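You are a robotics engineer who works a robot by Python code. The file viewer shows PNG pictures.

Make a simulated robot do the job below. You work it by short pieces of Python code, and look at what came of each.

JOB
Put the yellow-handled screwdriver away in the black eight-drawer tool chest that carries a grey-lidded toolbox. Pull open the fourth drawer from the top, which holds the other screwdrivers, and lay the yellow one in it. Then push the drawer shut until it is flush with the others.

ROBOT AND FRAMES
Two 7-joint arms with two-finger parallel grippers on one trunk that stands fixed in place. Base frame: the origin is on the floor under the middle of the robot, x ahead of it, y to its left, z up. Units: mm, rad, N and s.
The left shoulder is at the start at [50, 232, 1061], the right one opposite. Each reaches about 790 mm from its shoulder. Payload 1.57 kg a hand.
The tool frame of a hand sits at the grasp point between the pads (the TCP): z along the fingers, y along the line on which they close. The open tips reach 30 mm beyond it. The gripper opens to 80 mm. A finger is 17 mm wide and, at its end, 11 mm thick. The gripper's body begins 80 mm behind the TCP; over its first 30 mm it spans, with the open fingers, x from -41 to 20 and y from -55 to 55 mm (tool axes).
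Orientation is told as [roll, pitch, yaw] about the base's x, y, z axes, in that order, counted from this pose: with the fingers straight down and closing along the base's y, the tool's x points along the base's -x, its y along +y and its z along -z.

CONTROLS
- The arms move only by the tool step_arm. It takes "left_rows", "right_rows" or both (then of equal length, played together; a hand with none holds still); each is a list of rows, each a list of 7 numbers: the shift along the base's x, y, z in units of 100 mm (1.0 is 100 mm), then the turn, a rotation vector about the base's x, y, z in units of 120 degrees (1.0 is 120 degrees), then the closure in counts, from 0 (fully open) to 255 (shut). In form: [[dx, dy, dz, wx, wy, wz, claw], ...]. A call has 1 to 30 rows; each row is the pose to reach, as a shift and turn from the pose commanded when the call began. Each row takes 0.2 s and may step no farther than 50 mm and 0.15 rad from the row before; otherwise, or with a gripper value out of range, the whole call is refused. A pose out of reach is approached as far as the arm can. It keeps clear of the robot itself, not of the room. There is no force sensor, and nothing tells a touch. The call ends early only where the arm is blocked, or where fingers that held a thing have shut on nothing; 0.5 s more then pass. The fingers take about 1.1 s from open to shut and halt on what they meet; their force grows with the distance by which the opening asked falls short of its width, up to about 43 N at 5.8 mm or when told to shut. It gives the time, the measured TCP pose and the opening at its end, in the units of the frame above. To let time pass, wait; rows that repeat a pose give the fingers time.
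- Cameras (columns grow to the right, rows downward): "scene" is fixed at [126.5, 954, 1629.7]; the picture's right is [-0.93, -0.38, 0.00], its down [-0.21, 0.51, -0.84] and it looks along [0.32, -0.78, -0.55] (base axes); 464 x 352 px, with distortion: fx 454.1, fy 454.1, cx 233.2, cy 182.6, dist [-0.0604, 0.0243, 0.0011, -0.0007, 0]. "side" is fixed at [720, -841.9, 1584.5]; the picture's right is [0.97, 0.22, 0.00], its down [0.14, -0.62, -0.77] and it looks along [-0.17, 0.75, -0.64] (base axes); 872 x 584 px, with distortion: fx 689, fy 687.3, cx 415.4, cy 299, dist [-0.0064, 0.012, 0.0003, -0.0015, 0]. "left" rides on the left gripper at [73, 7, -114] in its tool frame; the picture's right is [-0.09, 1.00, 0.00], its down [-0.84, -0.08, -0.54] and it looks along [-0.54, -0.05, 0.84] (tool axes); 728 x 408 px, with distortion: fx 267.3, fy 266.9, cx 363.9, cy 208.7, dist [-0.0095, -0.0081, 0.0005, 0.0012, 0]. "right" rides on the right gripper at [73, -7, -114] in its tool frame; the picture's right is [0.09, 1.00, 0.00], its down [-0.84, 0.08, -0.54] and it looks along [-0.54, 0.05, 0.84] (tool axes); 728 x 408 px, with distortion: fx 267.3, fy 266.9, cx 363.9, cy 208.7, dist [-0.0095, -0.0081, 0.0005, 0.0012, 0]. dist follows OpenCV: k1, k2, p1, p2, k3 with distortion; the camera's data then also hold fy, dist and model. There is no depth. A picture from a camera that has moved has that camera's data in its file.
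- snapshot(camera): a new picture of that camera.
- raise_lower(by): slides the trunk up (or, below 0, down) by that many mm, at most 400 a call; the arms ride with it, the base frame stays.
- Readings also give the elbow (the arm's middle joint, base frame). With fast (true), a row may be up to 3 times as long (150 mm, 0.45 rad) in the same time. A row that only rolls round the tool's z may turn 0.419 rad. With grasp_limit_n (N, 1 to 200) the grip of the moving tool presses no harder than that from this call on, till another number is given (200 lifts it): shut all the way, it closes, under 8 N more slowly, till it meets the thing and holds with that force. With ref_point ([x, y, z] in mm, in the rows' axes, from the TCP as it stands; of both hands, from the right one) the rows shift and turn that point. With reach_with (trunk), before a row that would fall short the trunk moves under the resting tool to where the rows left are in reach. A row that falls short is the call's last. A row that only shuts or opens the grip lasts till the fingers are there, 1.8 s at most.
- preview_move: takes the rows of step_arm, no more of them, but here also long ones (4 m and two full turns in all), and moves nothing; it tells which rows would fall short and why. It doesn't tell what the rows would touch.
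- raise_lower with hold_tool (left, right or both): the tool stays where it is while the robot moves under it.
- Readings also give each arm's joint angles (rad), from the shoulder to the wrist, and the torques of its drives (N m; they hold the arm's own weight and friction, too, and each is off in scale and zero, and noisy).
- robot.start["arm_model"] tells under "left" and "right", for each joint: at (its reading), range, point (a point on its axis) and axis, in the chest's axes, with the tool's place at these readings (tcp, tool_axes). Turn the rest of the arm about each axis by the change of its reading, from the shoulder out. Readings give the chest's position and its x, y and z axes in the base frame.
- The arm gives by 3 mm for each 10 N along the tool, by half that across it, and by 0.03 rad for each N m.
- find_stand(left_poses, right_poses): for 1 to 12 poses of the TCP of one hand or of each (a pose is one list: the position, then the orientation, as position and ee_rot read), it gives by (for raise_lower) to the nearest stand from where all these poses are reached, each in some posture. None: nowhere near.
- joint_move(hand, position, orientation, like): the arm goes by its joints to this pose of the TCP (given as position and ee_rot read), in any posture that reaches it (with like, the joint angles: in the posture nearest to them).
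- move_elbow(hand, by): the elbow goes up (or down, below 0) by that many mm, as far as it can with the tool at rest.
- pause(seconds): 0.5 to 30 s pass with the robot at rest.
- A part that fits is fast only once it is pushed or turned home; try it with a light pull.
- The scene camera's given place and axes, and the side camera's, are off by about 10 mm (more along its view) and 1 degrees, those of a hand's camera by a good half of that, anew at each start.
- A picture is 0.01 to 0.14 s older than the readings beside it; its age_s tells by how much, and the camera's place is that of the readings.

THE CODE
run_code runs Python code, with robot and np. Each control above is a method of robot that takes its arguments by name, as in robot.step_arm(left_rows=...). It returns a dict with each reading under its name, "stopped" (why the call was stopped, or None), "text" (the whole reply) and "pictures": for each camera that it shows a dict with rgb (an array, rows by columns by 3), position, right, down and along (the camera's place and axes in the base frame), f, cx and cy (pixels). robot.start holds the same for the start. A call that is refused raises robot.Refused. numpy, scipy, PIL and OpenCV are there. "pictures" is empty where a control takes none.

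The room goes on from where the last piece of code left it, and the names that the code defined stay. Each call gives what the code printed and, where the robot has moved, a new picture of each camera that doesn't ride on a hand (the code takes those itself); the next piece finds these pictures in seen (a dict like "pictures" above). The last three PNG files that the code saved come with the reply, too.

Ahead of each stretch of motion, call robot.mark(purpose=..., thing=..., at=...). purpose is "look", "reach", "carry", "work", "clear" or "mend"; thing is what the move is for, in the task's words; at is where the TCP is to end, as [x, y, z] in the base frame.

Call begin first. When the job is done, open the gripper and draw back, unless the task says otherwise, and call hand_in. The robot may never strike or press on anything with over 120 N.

Request:
begin()

```text
The code runs in /workdir/runs/start0.
time_s: 0.0
left_position: [375.2, 165.1, 1216.2]
left_ee_rot: [-0.003, 0.0, 0.0]
left_width: 80.2
left_joint angles: [2.595, 0.45, -1.89, 1.244, 2.402, -2.011, 0.838]
left_joint torques: [7.6, 0.41, 2.93, -2.84, 0.15, -0.01, -0.07]
left_elbow: [198.2, 342.0, 1291.4]
right_position: [441.9, -127.4, 1226.9]
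right_ee_rot: [0.001, -0.001, -0.001]
right_width: 80.0
right_joint angles: [2.555, 0.112, -2.204, 0.759, -0.588, 2.011, -2.594]
right_joint torques: [10.07, 1.81, 2.67, -3.16, 0.04, 0.1, 0.1]
right_elbow: [223.2, -249.0, 1299.2]
trunk travel left (down, up): [-229.0, 213.0]
chest position: [-0.3, -0.7, 1060.6]
chest axes: [[1.0, 0.0, 0.0], [0.0, 1.0, 0.0], [0.0, 0.0, 1.0]]
at 0 s; pictures: scene, side
```

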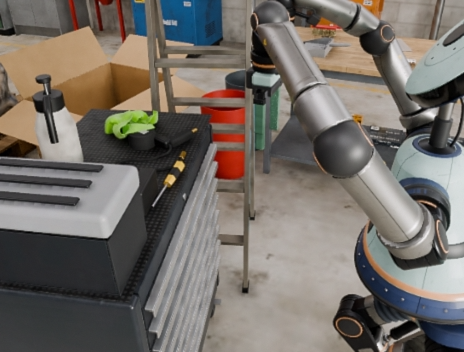

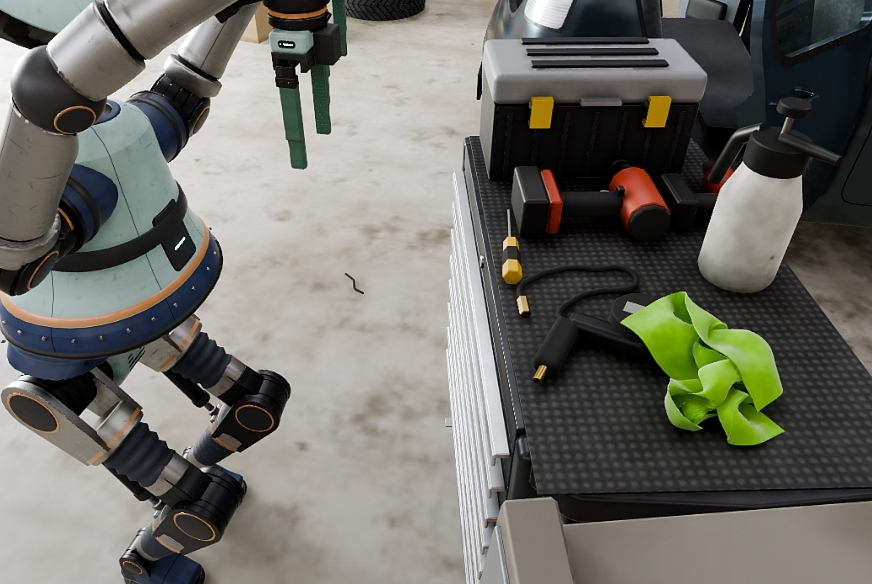

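```python
import cv2, json
from PIL import Image
print(robot.start.keys())
print(robot.start['text'])
print(json.dumps(robot.start['arm_model'],default=lambda o: np.array(o).tolist()))
P={}
for c in ['scene','side','left','right']:
    r=robot.snapshot(camera=c)
    p=r['pictures'][c]; P[c]=p
    print(c,{k:v for k,v in p.items() if k!='rgb'})
def save(p,name,s=1,box=None):
    im=Image.fromarray(np.asarray(p['rgb']).astype(np.uint8))
    if box: im=im.crop(box)
    im=im.resize((int(im.width*s),int(im.height*s)),Image.LANCZOS); im.save(name)
save(P['scene'],'scene.png',3)
save(P['left'],'left.png',2)
save(P['right'],'right.png',2)
```

```text
dict_keys(['stopped', 'text', 'time_s', 'left_position', 'left_ee_rot', 'left_width', 'left_joint angles', 'left_joint torques', 'left_elbow', 'right_position', 'right_ee_rot', 'right_width', 'right_joint angles', 'right_joint torques', 'right_elbow', 'trunk travel left (down, up)', 'chest position', 'chest axes', 'pictures', 'arm_model'])
time_s: 0.0
left_position: [375.2, 165.1, 1216.2]
left_ee_rot: [-0.003, 0.0, 0.0]
left_width: 80.2
left_joint angles: [2.595, 0.45, -1.89, 1.244, 2.402, -2.011, 0.838]
left_joint torques: [7.6, 0.41, 2.93, -2.84, 0.15, -0.01, -0.07]
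left_elbow: [198.2, 342.0, 1291.4]
right_position: [441.9, -127.4, 1226.9]
right_ee_rot: [0.001, -0.001, -0.001]
right_width: 80.0
right_joint angles: [2.555, 0.112, -2.204, 0.759, -0.588, 2.011, -2.594]
right_joint torques: [10.07, 1.81, 2.67, -3.16, 0.04, 0.1, 0.1]
right_elbow: [223.2, -249.0, 1299.2]
trunk travel left (down, up): [-229.0, 213.0]
chest position: [-0.3, -0.7, 1060.6]
chest axes: [[1.0, 0.0, 0.0], [0.0, 1.0, 0.0], [0.0, 0.0, 1.0]]
{"left": {"at": [2.59513, 0.4496, -1.89002, 1.24425, 2.4021, -2.0101, 0.83706], "range": [[-1.15192, 2.96706], [-0.40143, 2.56563], [-2.56563, 2.56563], [0.03491, 2.51327], [-2.86234, 2.86234], [-2.00713, 2.00713], [-3.00197, 3.00197]], "point": [[50.0, 167.7, 0.0], [50.0, 232.1, 0.0], [91.4, 270.5, 68.0], [197.5, 343.0, 230.4], [258.7, 295.5, 282.6], [376.3, 165.6, 365.2], [376.4, 165.5, 310.2]], "axis": [[0.0, -1.0, 0.0], [-0.8543, 0.0, 0.5197], [-0.4681, -0.4345, -0.7694], [0.7403, 0.2826, -0.61], [-0.6072, 0.6705, -0.4262], [-0.7414, -0.6711, 0.0005], [-0.0004, 0.0011, 1.0]], "slides": [false, false, false, false, false, false, false], "tcp": [376.4, 165.3, 155.2], "tool_axes": [[-1.0, -0.0019, -0.0004], [-0.0019, 1.0, -0.0011], [0.0004, -0.0011, -1.0]]}, "right": {"at": [2.55551, 0.1124, -2.20348, 0.75974, -0.58748, 2.00992, -2.59373], "range": [[-1.15192, 2.96706], [-0.40143, 2.56563], [-2.56563, 2.56563], [0.03491, 2.51327], [-2.86234, 2.86234], [-2.00713, 2.00713], [-3.00197, 3.00197]], "point": [[50.0, -167.7, 0.0], [50.0, -232.1, 0.0], [98.6, -242.0, 73.1], [222.7, -249.1, 238.8], [292.9, -219.3, 292.7], [442.5, -128.1, 375.5], [442.6, -128.1, 320.5]], "axis": [[0.0, -1.0, 0.0], [0.8331, 0.0, -0.5531], [0.5496, -0.1121, 0.8278], [-0.6352, 0.5876, 0.5013], [0.7722, 0.4706, 0.4269], [-0.5204, 0.8539, 0.0001], [0.0015, 0.0011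, -1.0]], "slides": [false, false, false, false, false, false, false], "tcp": [442.8, -127.9, 165.5], "tool_axes": [[-1.0, 0.0005, -0.0015], [0.0005, 1.0, 0.0011], [0.0015, 0.0011, -1.0]]}}
scene {'position': array([ 126.5,  954. , 1629.7]), 'right': array([-0.9262, -0.377 ,  0.    ]), 'down': array([-0.206 ,  0.5061, -0.8375]), 'along': array([ 0.3157, -0.7757, -0.5465]), 'f': 454.1, 'cx': 233.2, 'cy': 182.6, 'fy': 454.1, 'dist': array([-0.0604,  0.0243,  0.0011, -0.0007,  0.    ]), 'model': 'radial', 'age_s': 0.089}
side {'position': array([ 720. , -841.9, 1584.5]), 'right': array([0.9746, 0.2241, 0.    ]), 'down': array([ 0.1424, -0.6193, -0.7721]), 'along': array([-0.1731,  0.7524, -0.6355]), 'f': 689.0, 'cx': 415.4, 'cy': 299.0, 'fy': 687.3, 'dist': array([-0.0064,  0.012 ,  0.0003, -0.0015,  0.    ]), 'model': 'radial', 'age_s': 0.058}
left {'position': array([ 304. ,  172.8, 1330.4]), 'right': array([ 9.130e-02,  9.958e-01, -6.000e-04]), 'down': array([ 0.8367, -0.0764,  0.5422]), 'along': array([ 0.5399, -0.0501, -0.8402]), 'f': 267.3, 'cx': 363.9, 'cy': 208.7, 'fy': 266.9, 'dist': array([-0.0095, -0.0081,  0.0005,  0.0012,  0.    ]), 'model': 'radial', 'age_s': 0.053}
right {'position': array([ 368. , -135.2, 1340.3]), 'right': array([-0.0909,  0.9959,  0.0011]), 'down': array([0.836 , 0.0757, 0.5435]), 'along': array([ 0.5411,  0.0504, -0.8394]), 'f': 267.3, 'cx': 363.9, 'cy': 208.7, 'fy': 266.9, 'dist': array([-0.0095, -0.0081,  0.0005,  0.0012,  0.    ]), 'model': 'radial', 'age_s': 0.027}
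at 0 s; pictures: scene.png, left.png, right.png
```

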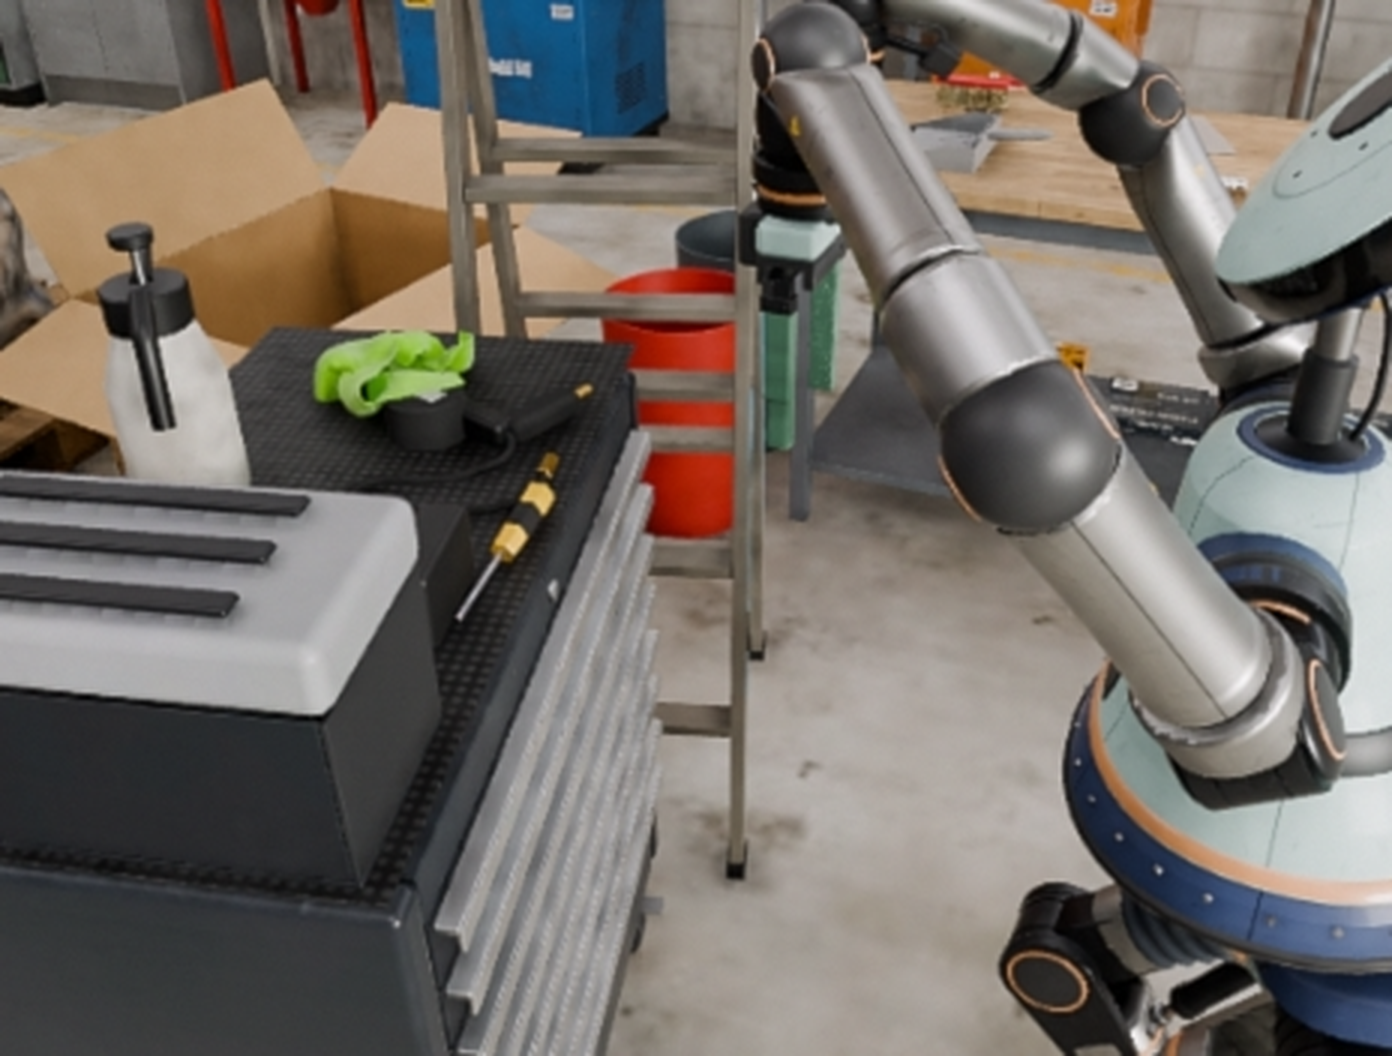

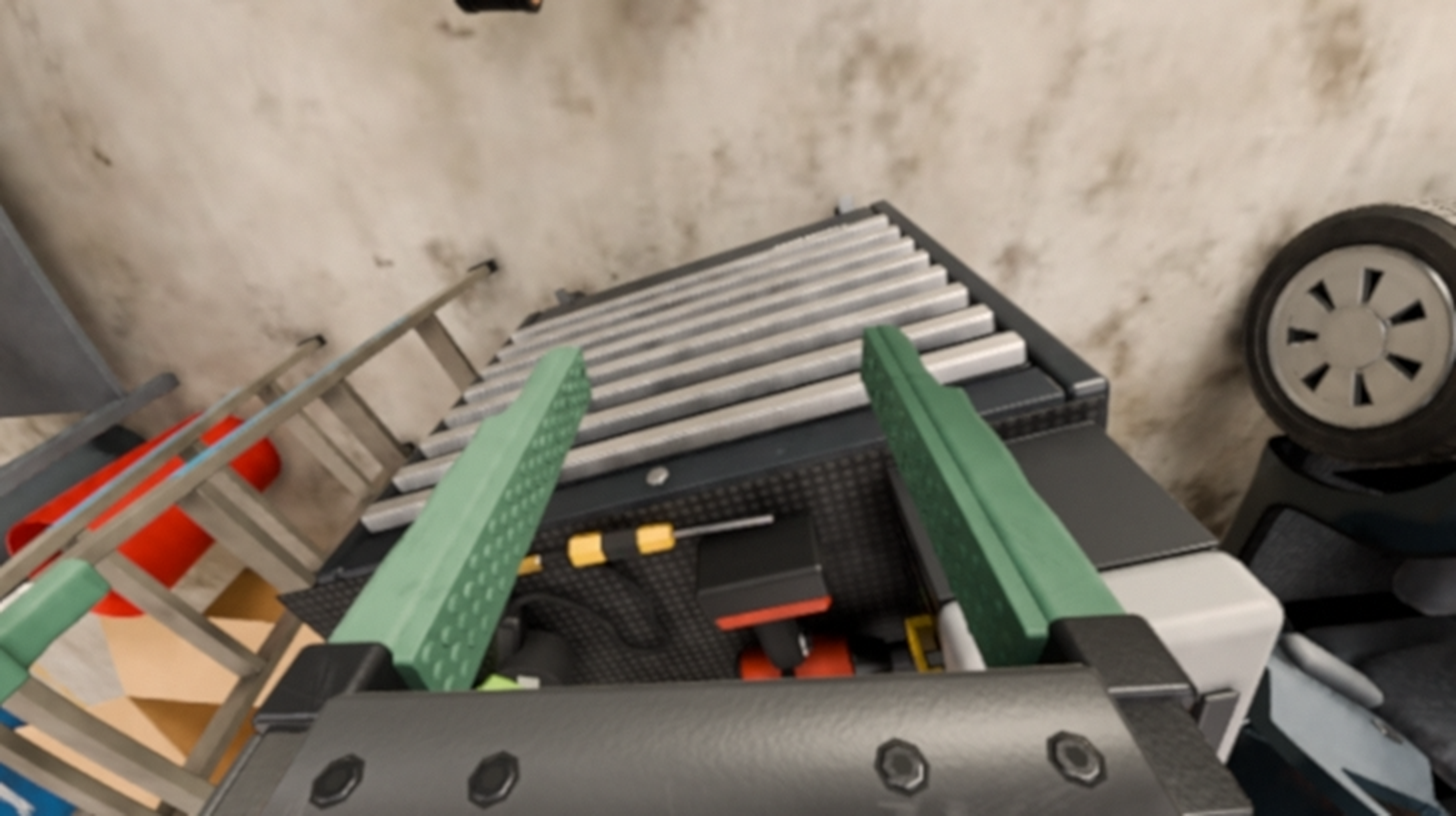

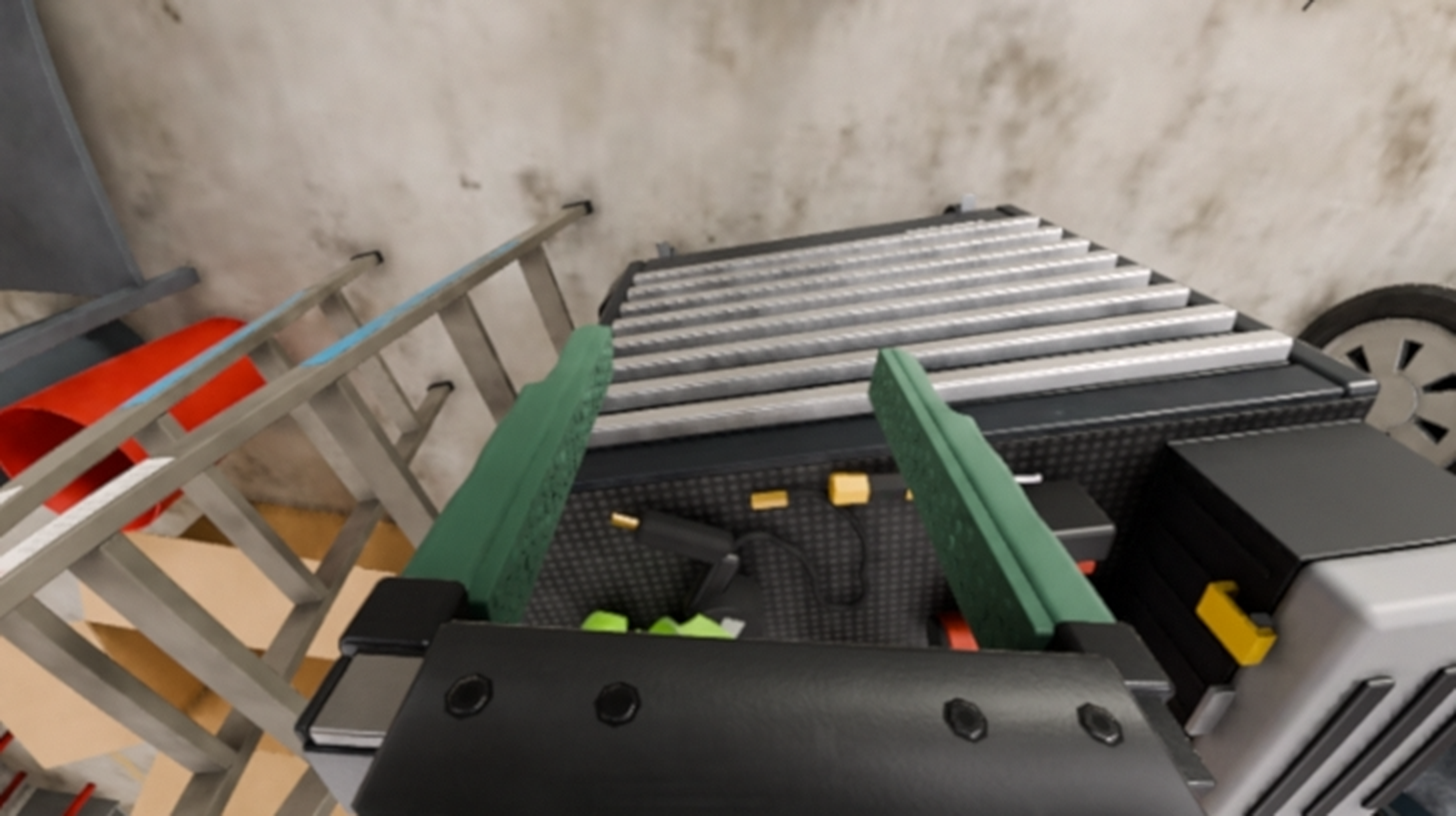

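```python
def ray(p,uv):
    K=np.array([[p['f'],0,p['cx']],[0,p.get('fy',p['f']),p['cy']],[0,0,1]])
    n=cv2.undistortPoints(np.array([[uv]],float),K,np.array(p['dist'],float))[0,0]
    d=n[0]*np.array(p['right'])+n[1]*np.array(p['down'])+np.array(p['along'])
    return np.array(p['position'],float),d/np.linalg.norm(d)
def proj(p,X):
    X=np.atleast_2d(np.array(X,float))-p['position']
    C=np.stack([X@p['right'],X@p['down'],X@p['along']],1)
    K=np.array([[p['f'],0,p['cx']],[0,p.get('fy',p['f']),p['cy']],[0,0,1]])
    uv,_=cv2.projectPoints(C,np.zeros(3),np.zeros(3),K,np.array(p['dist'],float))
    return uv[:,0].squeeze()
def tri(*obs):
    A=np.zeros((3,3));b=np.zeros(3);rs=[]
    for p,uv in obs:
        o,d=ray(p,uv);M=np.eye(3)-np.outer(d,d);A+=M;b+=M@o;rs.append((o,M))
    X=np.linalg.solve(A,b)
    return X.round(1),[round(float(np.linalg.norm(M@(X-o))),1) for o,M in rs]
def onz(p,uv,z):
    o,d=ray(p,uv);return (o+d*(z-o[2])/d[2]).round(1)
def zoom(p,name,box,s,step=10,pts=None,gamma=1):
    a=np.asarray(p['rgb']).astype(np.uint8)
    if gamma!=1: a=(255*(a/255.)**gamma).astype(np.uint8)
    im=np.array(Image.fromarray(a).crop(box).resize(((box[2]-box[0])*s,(box[3]-box[1])*s),Image.BICUBIC))
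    for x in range((box[0]//step+1)*step,box[2],step):
        X=int((x-box[0]+.5)*s);cv2.line(im,(X,0),(X,8),(255,0,0),1);cv2.putText(im,str(x),(X-12,20),0,0.4,(255,0,0),1)
        for y in range((box[1]//step+1)*step,box[3],step):
            cv2.circle(im,(X,int((y-box[1]+.5)*s)),1,(0,255,255),-1)
    for y in range((box[1]//step+1)*step,box[3],step):
        Y=int((y-box[1]+.5)*s);cv2.line(im,(0,Y),(8,Y),(255,0,0),1);cv2.putText(im,str(y),(10,Y+4),0,0.4,(255,0,0),1)
    if pts is not None:
        for q in np.atleast_2d(proj(p,pts)):
            cv2.circle(im,(int((q[0]-box[0]+.5)*s),int((q[1]-box[1]+.5)*s)),3,(255,0,255),-1)
    Image.fromarray(im).save(name)
zoom(P['left'],'a.png',(400,90,570,230),8)
zoom(P['right'],'b.png',(490,90,700,220),7)
zoom(P['side'],'c.png',(420,120,660,584),3,step=20,gamma=.7)
```

```text
at 0 s; pictures: a.png, b.png, c.png
```

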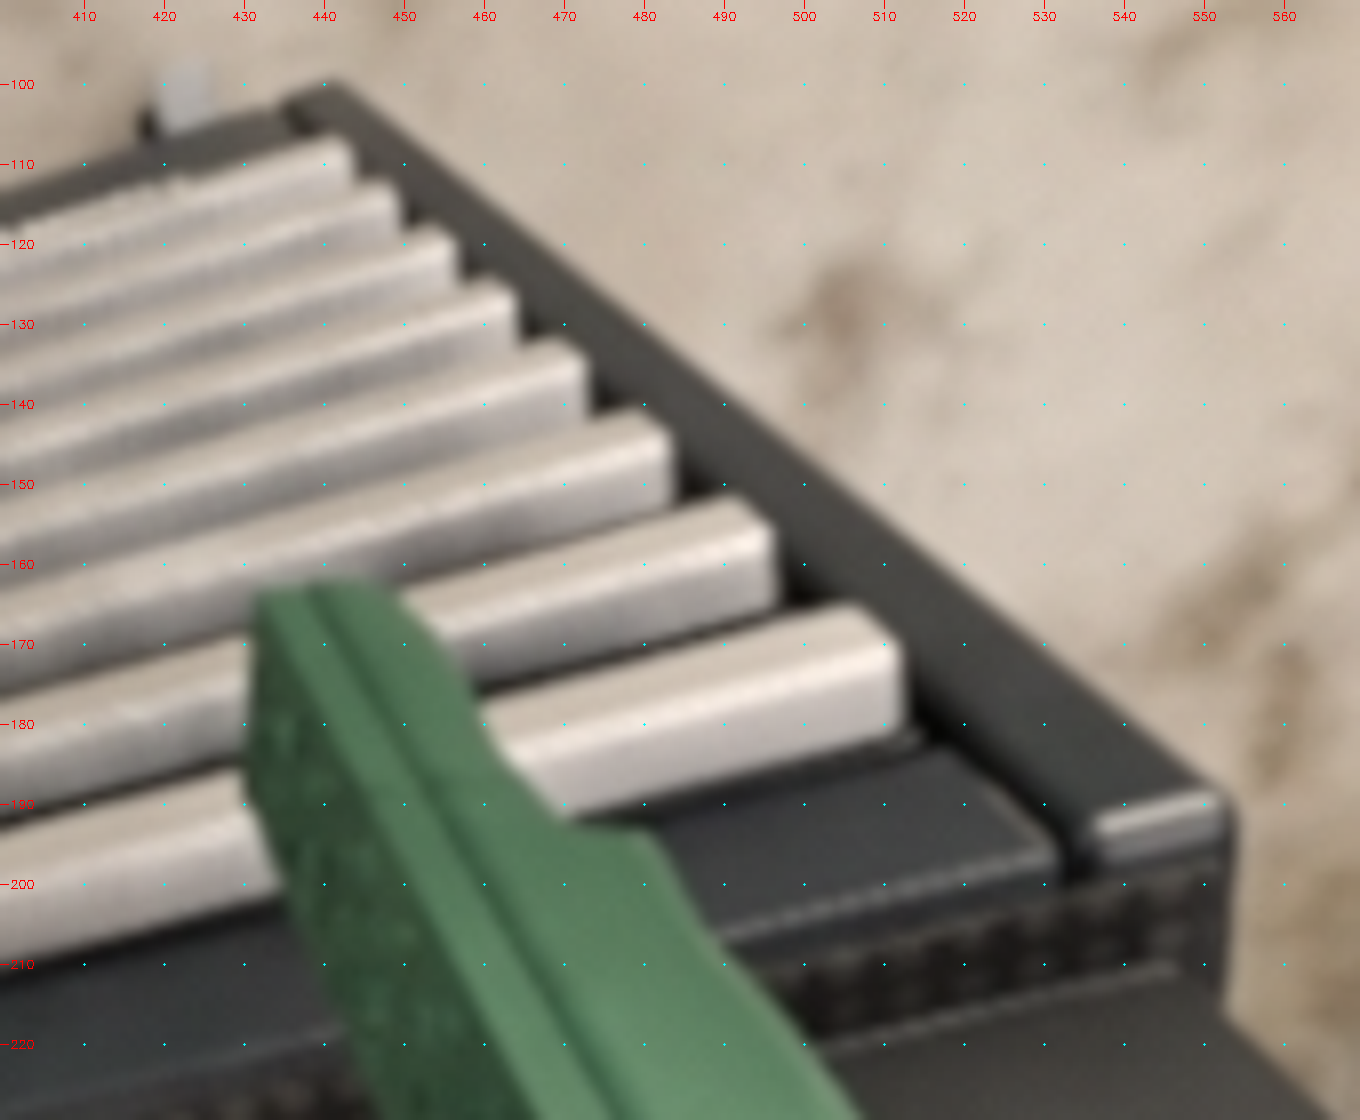

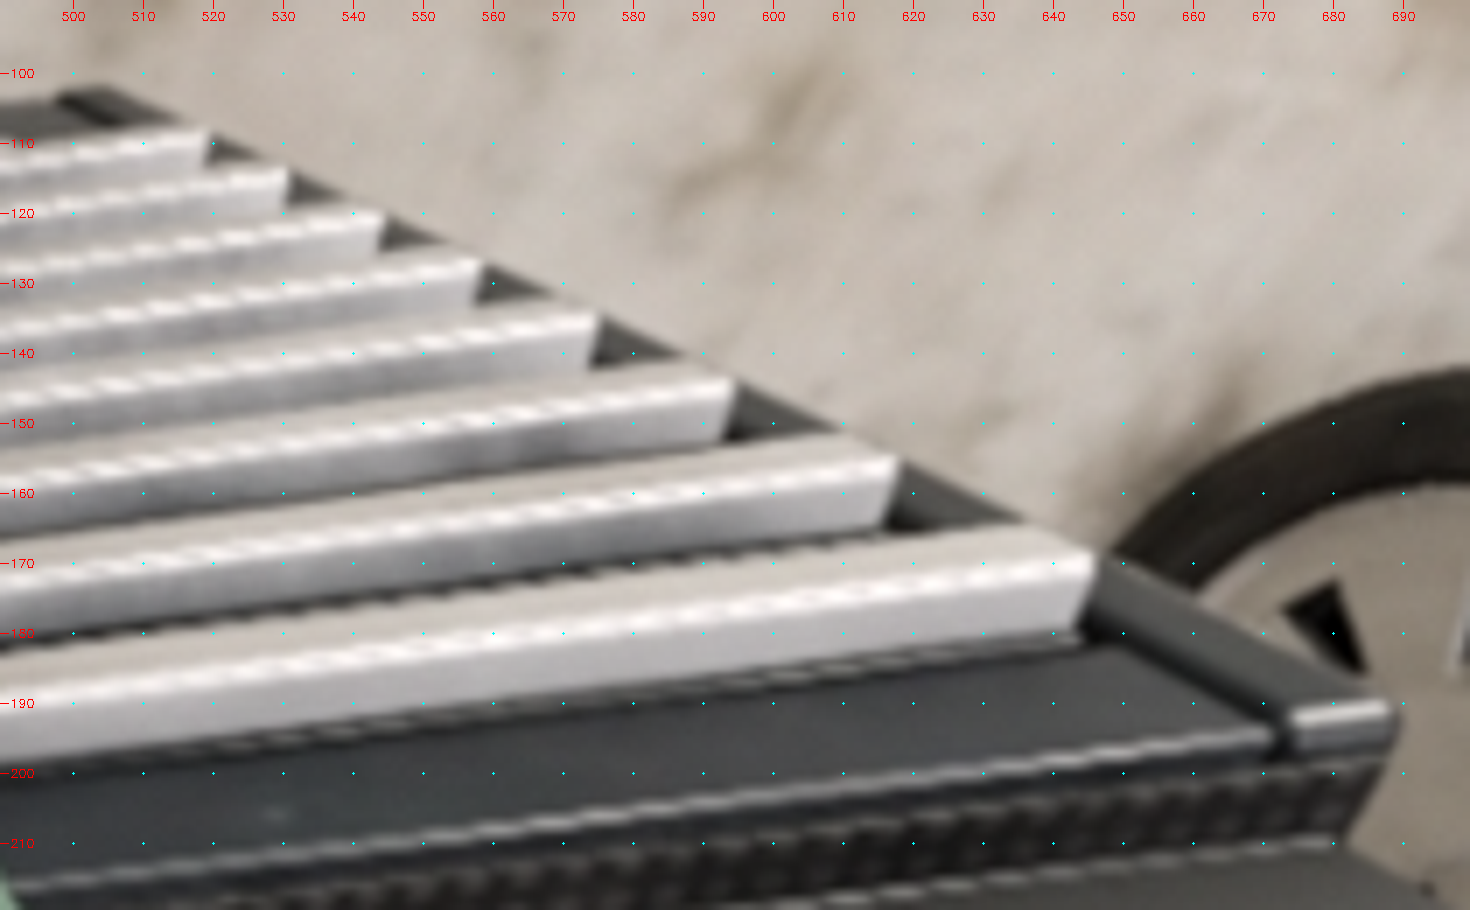

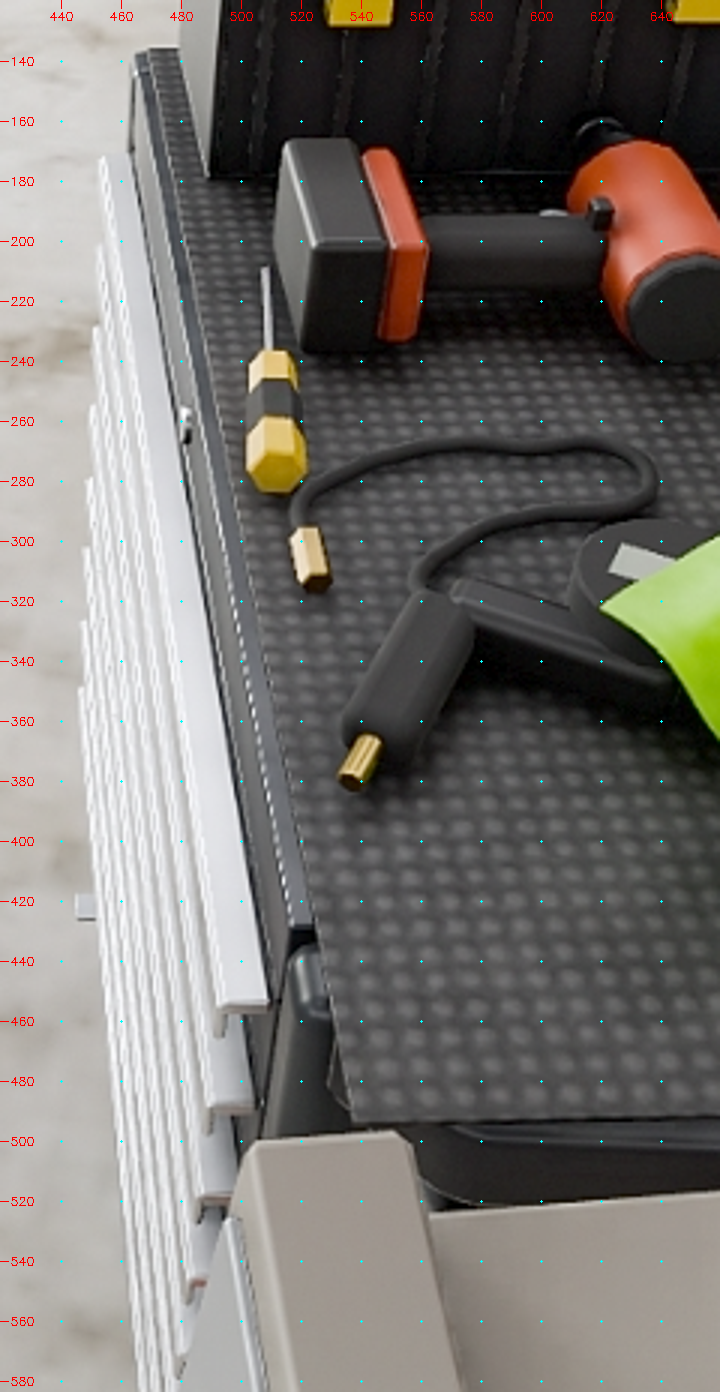

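```python
Lc=[(512,170.5),(496,156),(483.3,144),(472.8,134.5),(464,126.5),(456.3,119.5),(449.3,113.5),(443.3,108)]
Rc=[(646,169.5),(618,155.3),(594.5,144),(575.3,134.7),(558.7,127),(544.5,120.3),(531,114.3),(519.5,109)]
for a,b in zip(Lc,Rc): print(tri((P['left'],a),(P['right'],b)))
zoom(P['left'],'a.png',(130,140,410,310),5)
zoom(P['side'],'b.png',(460,420,550,584),8,gamma=.8)
zoom(P['scene'],'c.png',(120,100,240,352),5,gamma=.8)
```

```text
(array([530.3, 422.5, 880.7]), [3.7, 3.7])
(array([529.6, 421.9, 811.4]), [3.8, 3.8])
(array([529.8, 423. , 739.6]), [3.3, 3.3])
(array([529.4, 422.6, 671.1]), [3.2, 3.2])
(array([529.7, 422.9, 600.9]), [2.9, 2.9])
(array([529.1, 422.2, 531.8]), [2.4, 2.4])
(array([530. , 422.4, 455.2]), [2.3, 2.3])
(array([530.1, 422.5, 378.9]), [2.0, 2.0])
at 0 s; pictures: a.png, b.png, c.png
```

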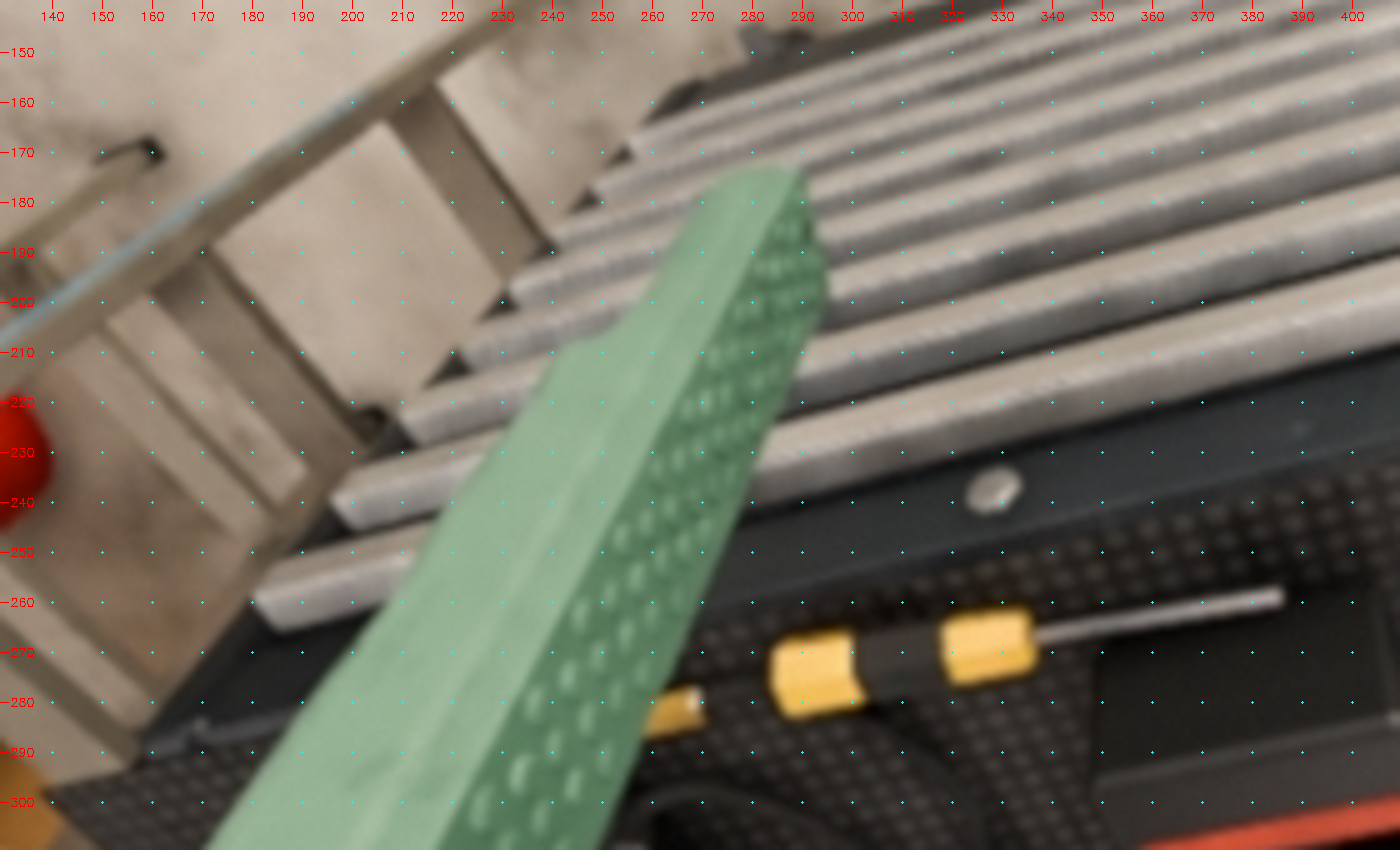

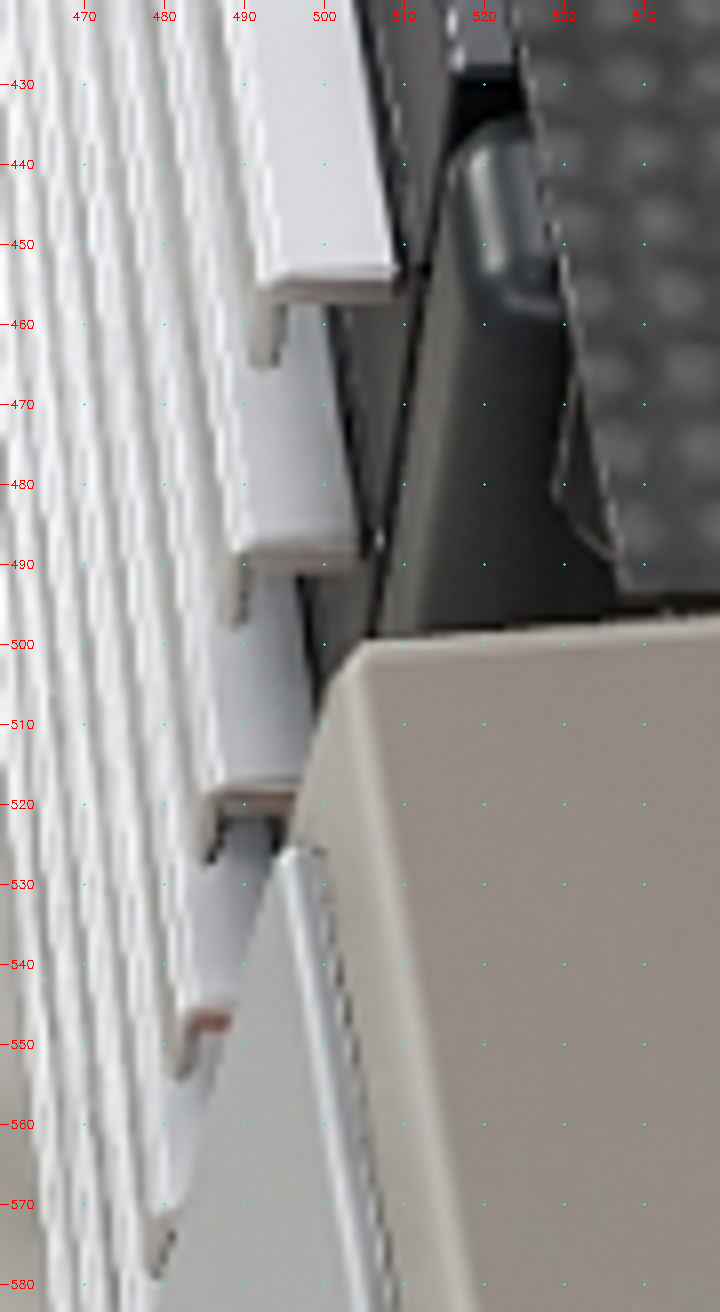

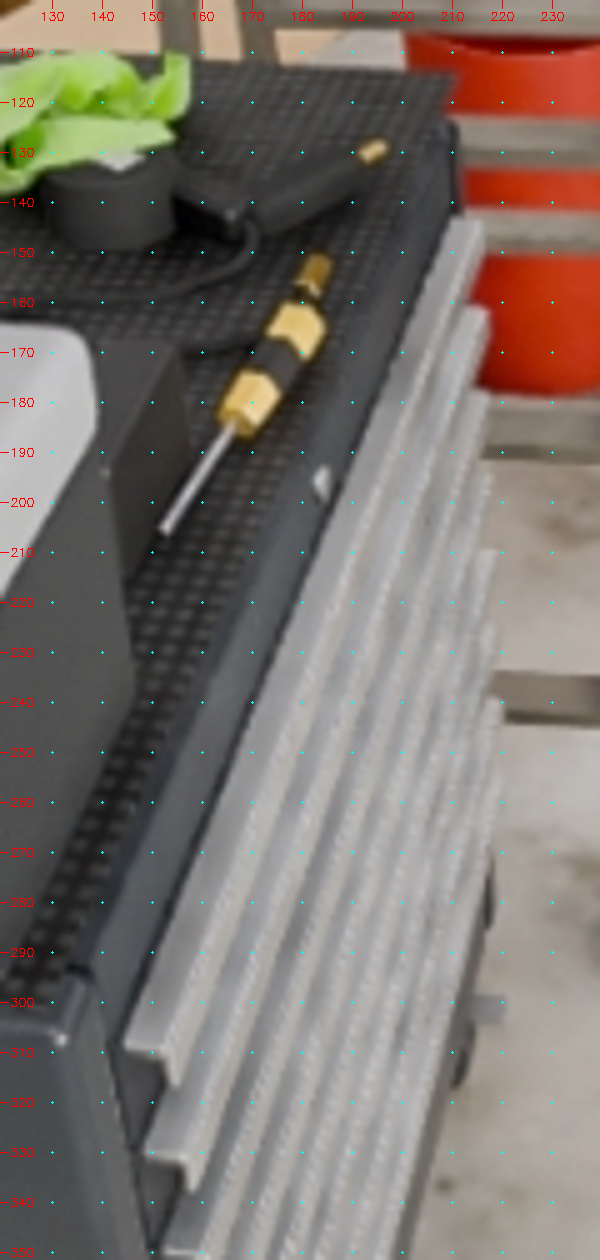

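```python
from scipy.optimize import least_squares
from scipy.spatial.transform import Rotation as Rot
def adj(p,v):
    q=dict(p);R=Rot.from_rotvec(v[3:]).as_matrix()
    q['position']=np.array(p['position'])+v[:3]
    for k in ['right','down','along']: q[k]=R@p[k]
    return q
cams=['left','right','side','scene']
obsA=[('left',i,u) for i,u in enumerate(Lc[:6])]+[('right',i,u) for i,u in enumerate(Rc[:6])]+[('scene',0,(153.5,309.5)),('scene',1,(157,331)),('side',0,(453,171.5))]
obsB=[('left',i,u) for i,u in enumerate([(180.5,259),(196,238.5),(209.5,222.5),(221,209),(231.5,197)])]+[('side',i,u) for i,u in enumerate([(491.5,454.3),(488,488.3),(485,518.5),(482.3,546),(479,571)])]+[('scene',0,(216.5,144.5)),('scene',1,(217.3,161.5))]
free={'tip':[('left',(386,259)),('right',(520,239.5)),('side',(508,209)),('scene',(152.5,206))],
 'lock':[('left',(328,237)),('side',(481,261)),('scene',(184.3,196))],
 'brass':[('right',(305.5,259.5)),('side',(537,379.5)),('scene',(196.5,129))],
 'mat':[('left',(138,297)),('side',(537,493)),('scene',(211,114.5))],
 'neck':[('left',(336.5,267.5)),('scene',(166.5,184)),('side',(510,239))],
 'butt':[('left',(284.5,275)),('right',(414,244)),('side',(512,275)),('scene',(180,163))]}
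X0=[tri(*[(P[c],u) for c,u in o]) for o in free.values()];print(X0)
def unpack(x):
    C={c:adj(P[c],x[6*i:6*i+6]) for i,c in enumerate(cams)}
    return C,x[24:30],x[30:].reshape(-1,3)
def res(x):
    C,g,F=unpack(x);r=[]
    for i,c in enumerate(cams):
        s=1 if i>1 else .55
        r+=list(x[6*i:6*i+3]/(7*s))+list(x[6*i+3:6*i+6]/(.011*s))
    for c,i,u in obsA: r+=list((proj(C[c],[g[0],g[1],g[4]-i*g[5]])-u)/.7)
    for c,i,u in obsB: r+=list((proj(C[c],[g[2],g[3],g[4]-i*g[5]])-u)/.7)
    for X,(k,o) in zip(F,free.items()):
        for c,u in o: r+=list((proj(C[c],X)-u)/(2 if k in('neck','butt') else 1))
    return np.array(r)
x0=np.r_[np.zeros(24),530,422,650,-350,880,70,np.array([a[0] for a in X0]).ravel()]
s=least_squares(res,x0,x_scale='jac');C,g,F=unpack(s.x)
np.set_printoptions(suppress=True,precision=3,linewidth=150)
print(s.cost,s.x[:24].reshape(4,6));print(g);print(dict(zip(free,F.round(1))))
print(np.sqrt(np.diag(np.linalg.inv(s.jac.T@s.jac)))[24:33])
u=g[:2]-g[2:4];print(np.linalg.norm(u),np.degrees(np.arctan2(-u[0],u[1])))
print(s.fun[24:].round(1))
```

```text
[(array([654.8, 179.6, 959.1]), [3.5, 0.4, 8.4, 4.9]), (array([625.8,  68.5, 922.4]), [4.0, 6.7, 6.3]), (array([ 733.9, -221.3,  968. ]), [8.5, 6.9, 7.4]), (array([ 749.8, -381.4,  947.5]), [9.2, 0.3, 9.3]), (array([668.4,  83.9, 961.9]), [2.7, 5.4, 6.9]), (array([679.8, -17.2, 966.2]), [2.4, 3.3, 4.2, 7.6])]
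11.299148774921322 [[ 0.945  0.832 -2.215 -0.005 -0.001  0.013]
 [-1.242 -2.572  3.31   0.002 -0.001 -0.005]
 [-0.348  3.189 -2.711  0.001  0.004 -0.018]
 [ 1.329  2.562 -0.907  0.01  -0.003 -0.001]]
[ 530.533  423.889  698.357 -285.118  879.923   70.328]
{'tip': array([664.1, 185.7, 951.6]), 'lock': array([633.7,  74.3, 915.1]), 'brass': array([ 741.7, -220.1,  959.4]), 'mat': array([ 754.9, -375.2,  941.3]), 'neck': array([676.9,  89.2, 954.9]), 'butt': array([688.4, -14.1, 959.2])}
[3.408 3.719 3.722 3.549 3.941 0.547 3.557 3.187 3.896]
728.5990556997383 13.317018537019608
[-0.4 -0.4 -0.1 -0.4 -0.1  0.1 -0.  -0.   0.  -0.   0.4  0.2  0.5 -0.   0.1  0.3  0.3  0.3 -0.3  0.1 -0.3 -0.1 -0.3 -0.2 -0.   0.  -0.1  0.   0.3
  0.2 -0.5 -0.7  0.2  0.8  0.3  0.3  0.3 -0.3 -0.4 -0.3  0.3  0.6  0.2 -0.3 -0.2 -0.3 -0.6 -0.2  0.3  0.1  0.1 -0.6 -0.3  0.4  0.1 -0.4 -0.2 -0.3
  0.3 -0.3 -0.  -0.3  0.1  0.5 -0.2  0.1  0.3  0.3 -0.6 -0.4 -0.  -0.3 -0.9  0.3  0.5  0.8 -0.1  0.1  0.8  0.1  0.1 -0.1  0.1 -0.1  0.1  0.   0.4
  0.4  0.1  0.5 -0.5  0.5  0.3 -0. ]
at 0 s; pictures: none, as the robot has not moved
```

```python
th=np.radians(13.32);n=np.array([np.cos(th),np.sin(th),0]);t=np.array([-np.sin(th),np.cos(th),0]);ez=np.array([0,0,1.])
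O=np.r_[(g[:2]+g[2:4])/2,0];print(O)
def W(a,b,z): return O+a*n+b*t+z*ez
def Lo(X): X=np.array(X)-O;return np.array([X@n,X@t,X[2]]).round(1)
def onpl(p,uv,p0,nn):
    o,d=ray(p,uv);return o+d*((p0-o)@nn)/(d@nn)
for uv in [(491.5,454.3),(509,453.5),(509,457),(490.7,465.3),(494.2,465.3),(495,457.5),(511,457)]:
    print(uv,Lo(onpl(C['side'],uv,W(0,-364.3,0),t)))
for uv in [(512,170.5),(506.5,164.8),(512.5,180.5),(517,183),(531,196),(480,140.3)]: print(uv,Lo(onpl(C['left'],uv,W(0,364.3,0),t)))
for k,X in zip(free,F): print(k,Lo(X))
for uv in [(520,237),(511,200),(490,179),(518,295),(520,285),(535,275)]: print(uv,Lo(onz(C['side'],uv,943)))
print('ladder',tri((C['left'],(247,133)),(C['right'],(292,103)),(C['scene'],(245,290))))
zoom(C['side'],'a.png',(480,190,570,330),8,gamma=.7)
zoom(C['side'],'b.png',(240,0,380,190),6,gamma=.7)
zoom(C['side'],'c.png',(0,0,460,584),2,step=50,gamma=.8)
```

```text
[614.445  69.385   0.   ]
(491.5, 454.3) [  -0.4 -364.3  880.6]
(509, 453.5) [  21.7 -364.3  881.4]
(509, 457) [  22.2 -364.3  874.4]
(490.7, 465.3) [   0.1 -364.3  858.2]
(494.2, 465.3) [   4.6 -364.3  858.1]
(495, 457.5) [   4.5 -364.3  874. ]
(511, 457) [  24.8 -364.3  874.3]
(512, 170.5) [  0.  364.3 881.1]
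(506.5, 164.8) [ -1.4 364.3 858.5]
(512.5, 180.5) [ 20.8 364.3 882.1]
(517, 183) [ 16.7 364.3 899.9]
(531, 196) [ 15.4 364.3 948.4]
(480, 140.3) [ -2.1 364.3 719.3]
tip [ 75.2 101.7 951.6]
lock [ 19.9   0.4 915.1]
brass [  57.1 -311.   959.4]
mat [  34.2 -465.   941.3]
neck [ 65.3   4.9 954.9]
butt [ 52.8 -98.3 959.2]
(520, 237) [ 85.4  27.5 943. ]
(511, 200) [ 86.  144.2 943. ]
(490, 179) [ 56.9 220.  943. ]
(518, 295) [  61.  -123.7  943. ]
(520, 285) [  67.3 -100.   943. ]
(535, 275) [ 93.7 -75.9 943. ]
ladder (array([ 654.1, -444.9,   26.2]), [5.3, 3.6, 6.1])
at 0 s; pictures: a.png, b.png, c.png
```

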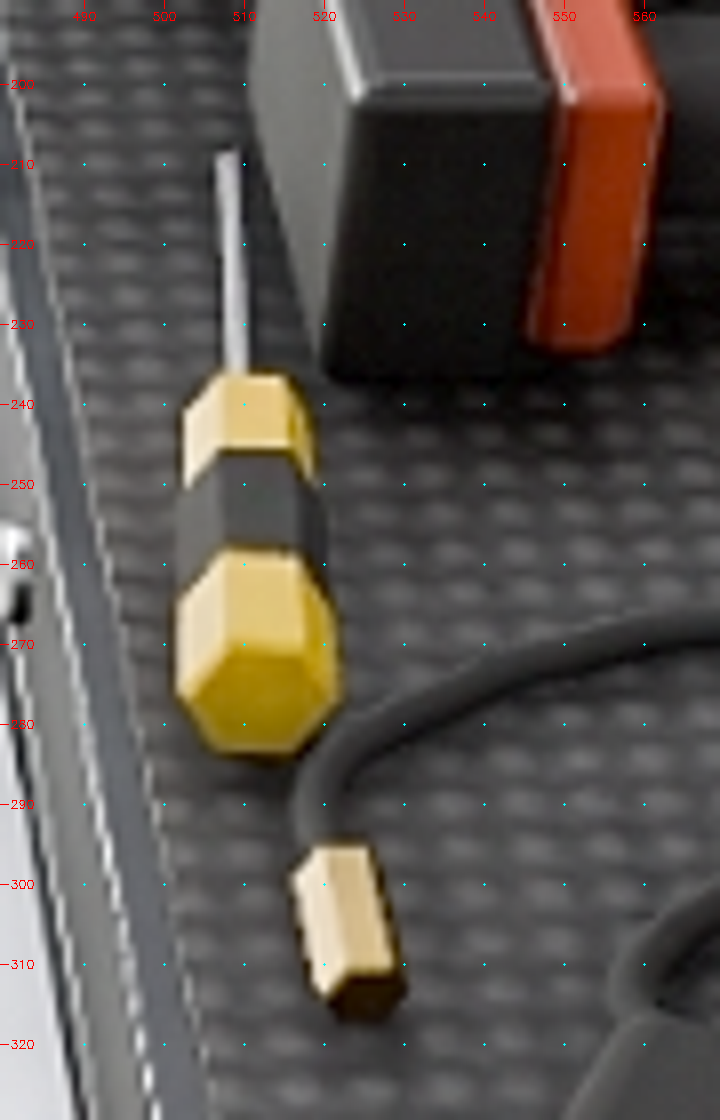

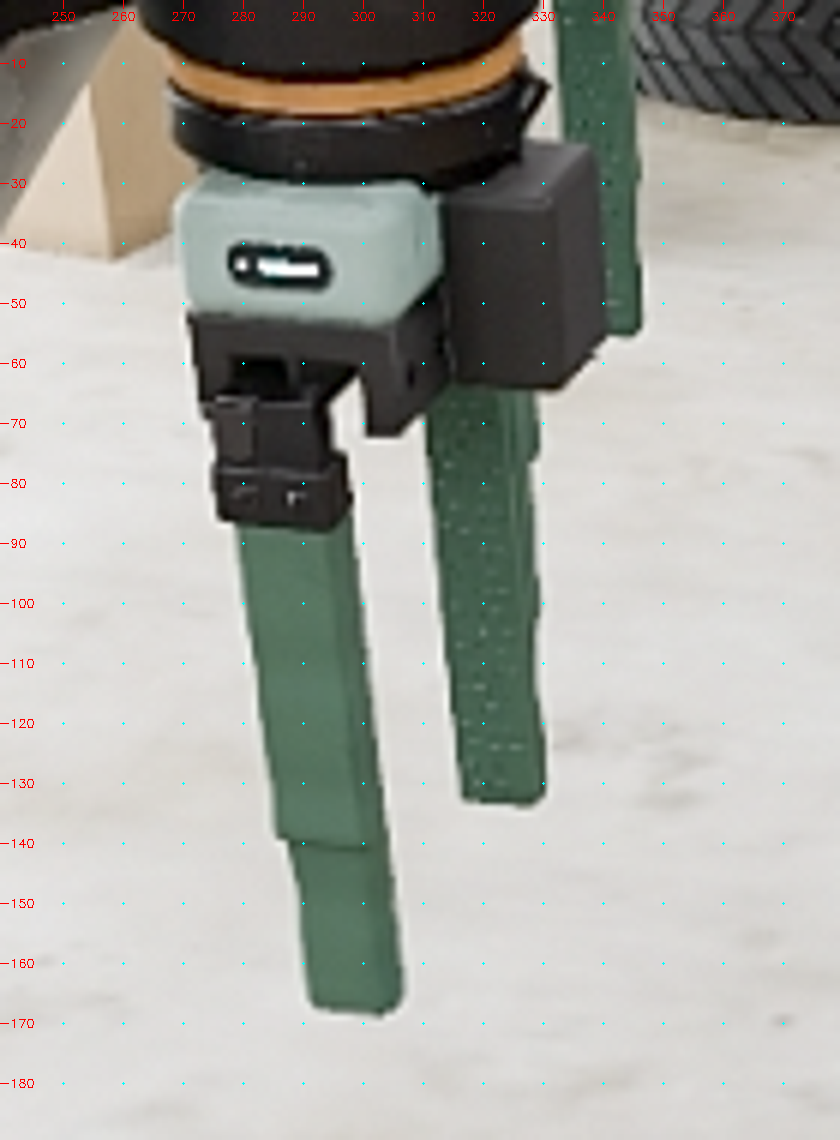

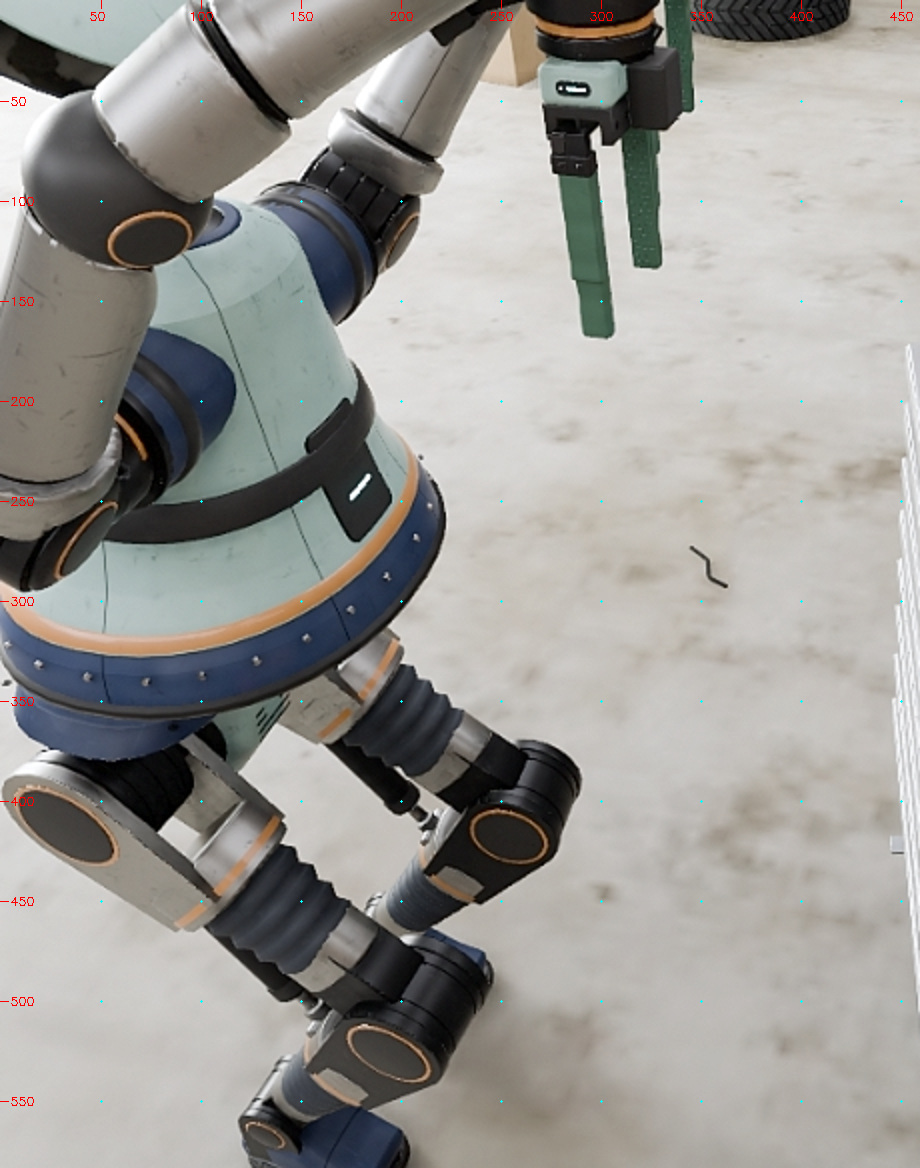

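```python
R0=np.diag([-1.,1,-1])
def Rm(rpy): return Rot.from_euler('xyz',rpy).as_matrix()@R0
def rpy(R): return Rot.from_matrix(R@R0.T).as_euler('xyz')
def frame(z,y):
    z=np.array(z,float)/np.linalg.norm(z);y=np.array(y,float);y=y-z*(y@z);y/=np.linalg.norm(y);return np.stack([np.cross(y,z),y,z],1)
AM=robot.start['arm_model']
def fk(h,q,cz=1060.6):
    m=AM[h];R=np.eye(3);p=np.zeros(3);pts=[]
    for i in range(7):
        pt=np.array(m['point'][i]);ax=np.array(m['axis'][i]);ax=ax/np.linalg.norm(ax)
        pts.append(R@pt+p+[0,0,cz])
        Ri=Rot.from_rotvec(ax*(q[i]-m['at'][i])).as_matrix()
        p=p+R@(pt-Ri@pt);R=R@Ri
    return R@np.array(m['tcp'])+p+[0,0,cz],R@np.array(m['tool_axes']).T,np.array(pts)
def ik(h,p,R,q0,cz=1060.6,w=.5):
    rg=np.array(AM[h]['range']);q0=np.clip(q0,rg[:,0]+1e-3,rg[:,1]-1e-3)
    def f(q):
        a,b,_=fk(h,q,cz);return np.r_[a-p,200*Rot.from_matrix(b@R.T).as_rotvec(),w*(q-q0)]
    s=least_squares(f,q0,bounds=(rg[:,0],rg[:,1]),max_nfev=60);return s.x,np.linalg.norm(s.fun[:6])
cmd={h:[np.array(robot.start[h+'_position']),Rm(robot.start[h+'_ee_rot'])] for h in('left','right')}
def rows(h,poses):
    p0,Rr=cmd[h]
    return [list(map(float,np.r_[(p-p0)/100,Rot.from_matrix(R@Rr.T).as_rotvec()/np.radians(120)]))+[int(round(c))] for p,R,c in poses]
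rng=np.random.default_rng(0)
for sg in (1,-1):
    Rd=frame(n,sg*ez);print('cam side',Rd[:,0],rpy(Rd))
    for b in(-150,):
        print(robot.preview_move(right_rows=rows('right',[(W(-90,b,658),Rd,70),(W(-13,b,658),Rd,70),(W(-150,b,658),Rd,70),(W(-230,b,658),Rd,70),(W(-300,b,658),Rd,70)]))['text'])
        for k in range(8):
            rg=np.array(AM['right']['range']);q,e=ik('right',W(-13,b,658),Rd,rng.uniform(rg[:,0],rg[:,1]) if k else robot.start['right_joint angles'])
            if e<2: print(k,q.round(2),fk('right',q)[2][3].round())
```

```text
cam side [-0.23   0.973  0.   ] [ 1.571  0.    -1.338]
every row is in reach
0 [ 0.9   0.08 -2.07  0.61 -0.97 -0.94 -1.97] [ 276. -238.  871.]
1 [ 0.92  0.07 -2.13  0.61  2.22  0.95  1.19] [ 278. -235.  873.]
2 [ 0.47 -0.08 -0.37  0.61 -2.86 -0.49 -1.72] [ 200. -201.  808.]
3 [ 0.52 -0.01 -0.65  0.61 -2.44 -0.53 -1.88] [ 209. -218.  812.]
4 [ 0.48 -0.31  0.4   0.61 -0.88  0.56  1.87] [ 196. -149.  818.]
5 [ 0.47 -0.08 -0.37  0.61 -2.86 -0.49 -1.72] [ 200. -201.  808.]
6 [ 0.49 -0.05 -0.5   0.61 -2.66 -0.51 -1.8 ] [ 204. -209.  810.]
7 [ 0.6   0.07 -1.03  0.61 -1.95 -0.63 -2.01] [ 226. -236.  824.]
cam side [ 0.23  -0.973  0.   ] [-1.571  0.     1.803]
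right hand would fall short: row 1, 2, 3, 4, 5 (row 1: joint 3, 5 at its end (1 is at the shoulder); short by 146.0 mm and 0.576 rad; another posture of the arm reaches the last pose; with reach_with the robot looks for a place from which the rows are in reach)
3 [ 0.58  0.05 -0.92  0.61  1.06  0.6  -1.99] [ 221. -232.  820.]
4 [ 0.73  0.11 -1.47  0.61 -1.5  -0.77  1.1 ] [ 248. -246.  842.]
6 [ 0.47 -0.08 -0.37  0.61 -2.86 -0.49  1.42] [ 200. -201.  808.]
at 0 s; pictures: scene, side
```

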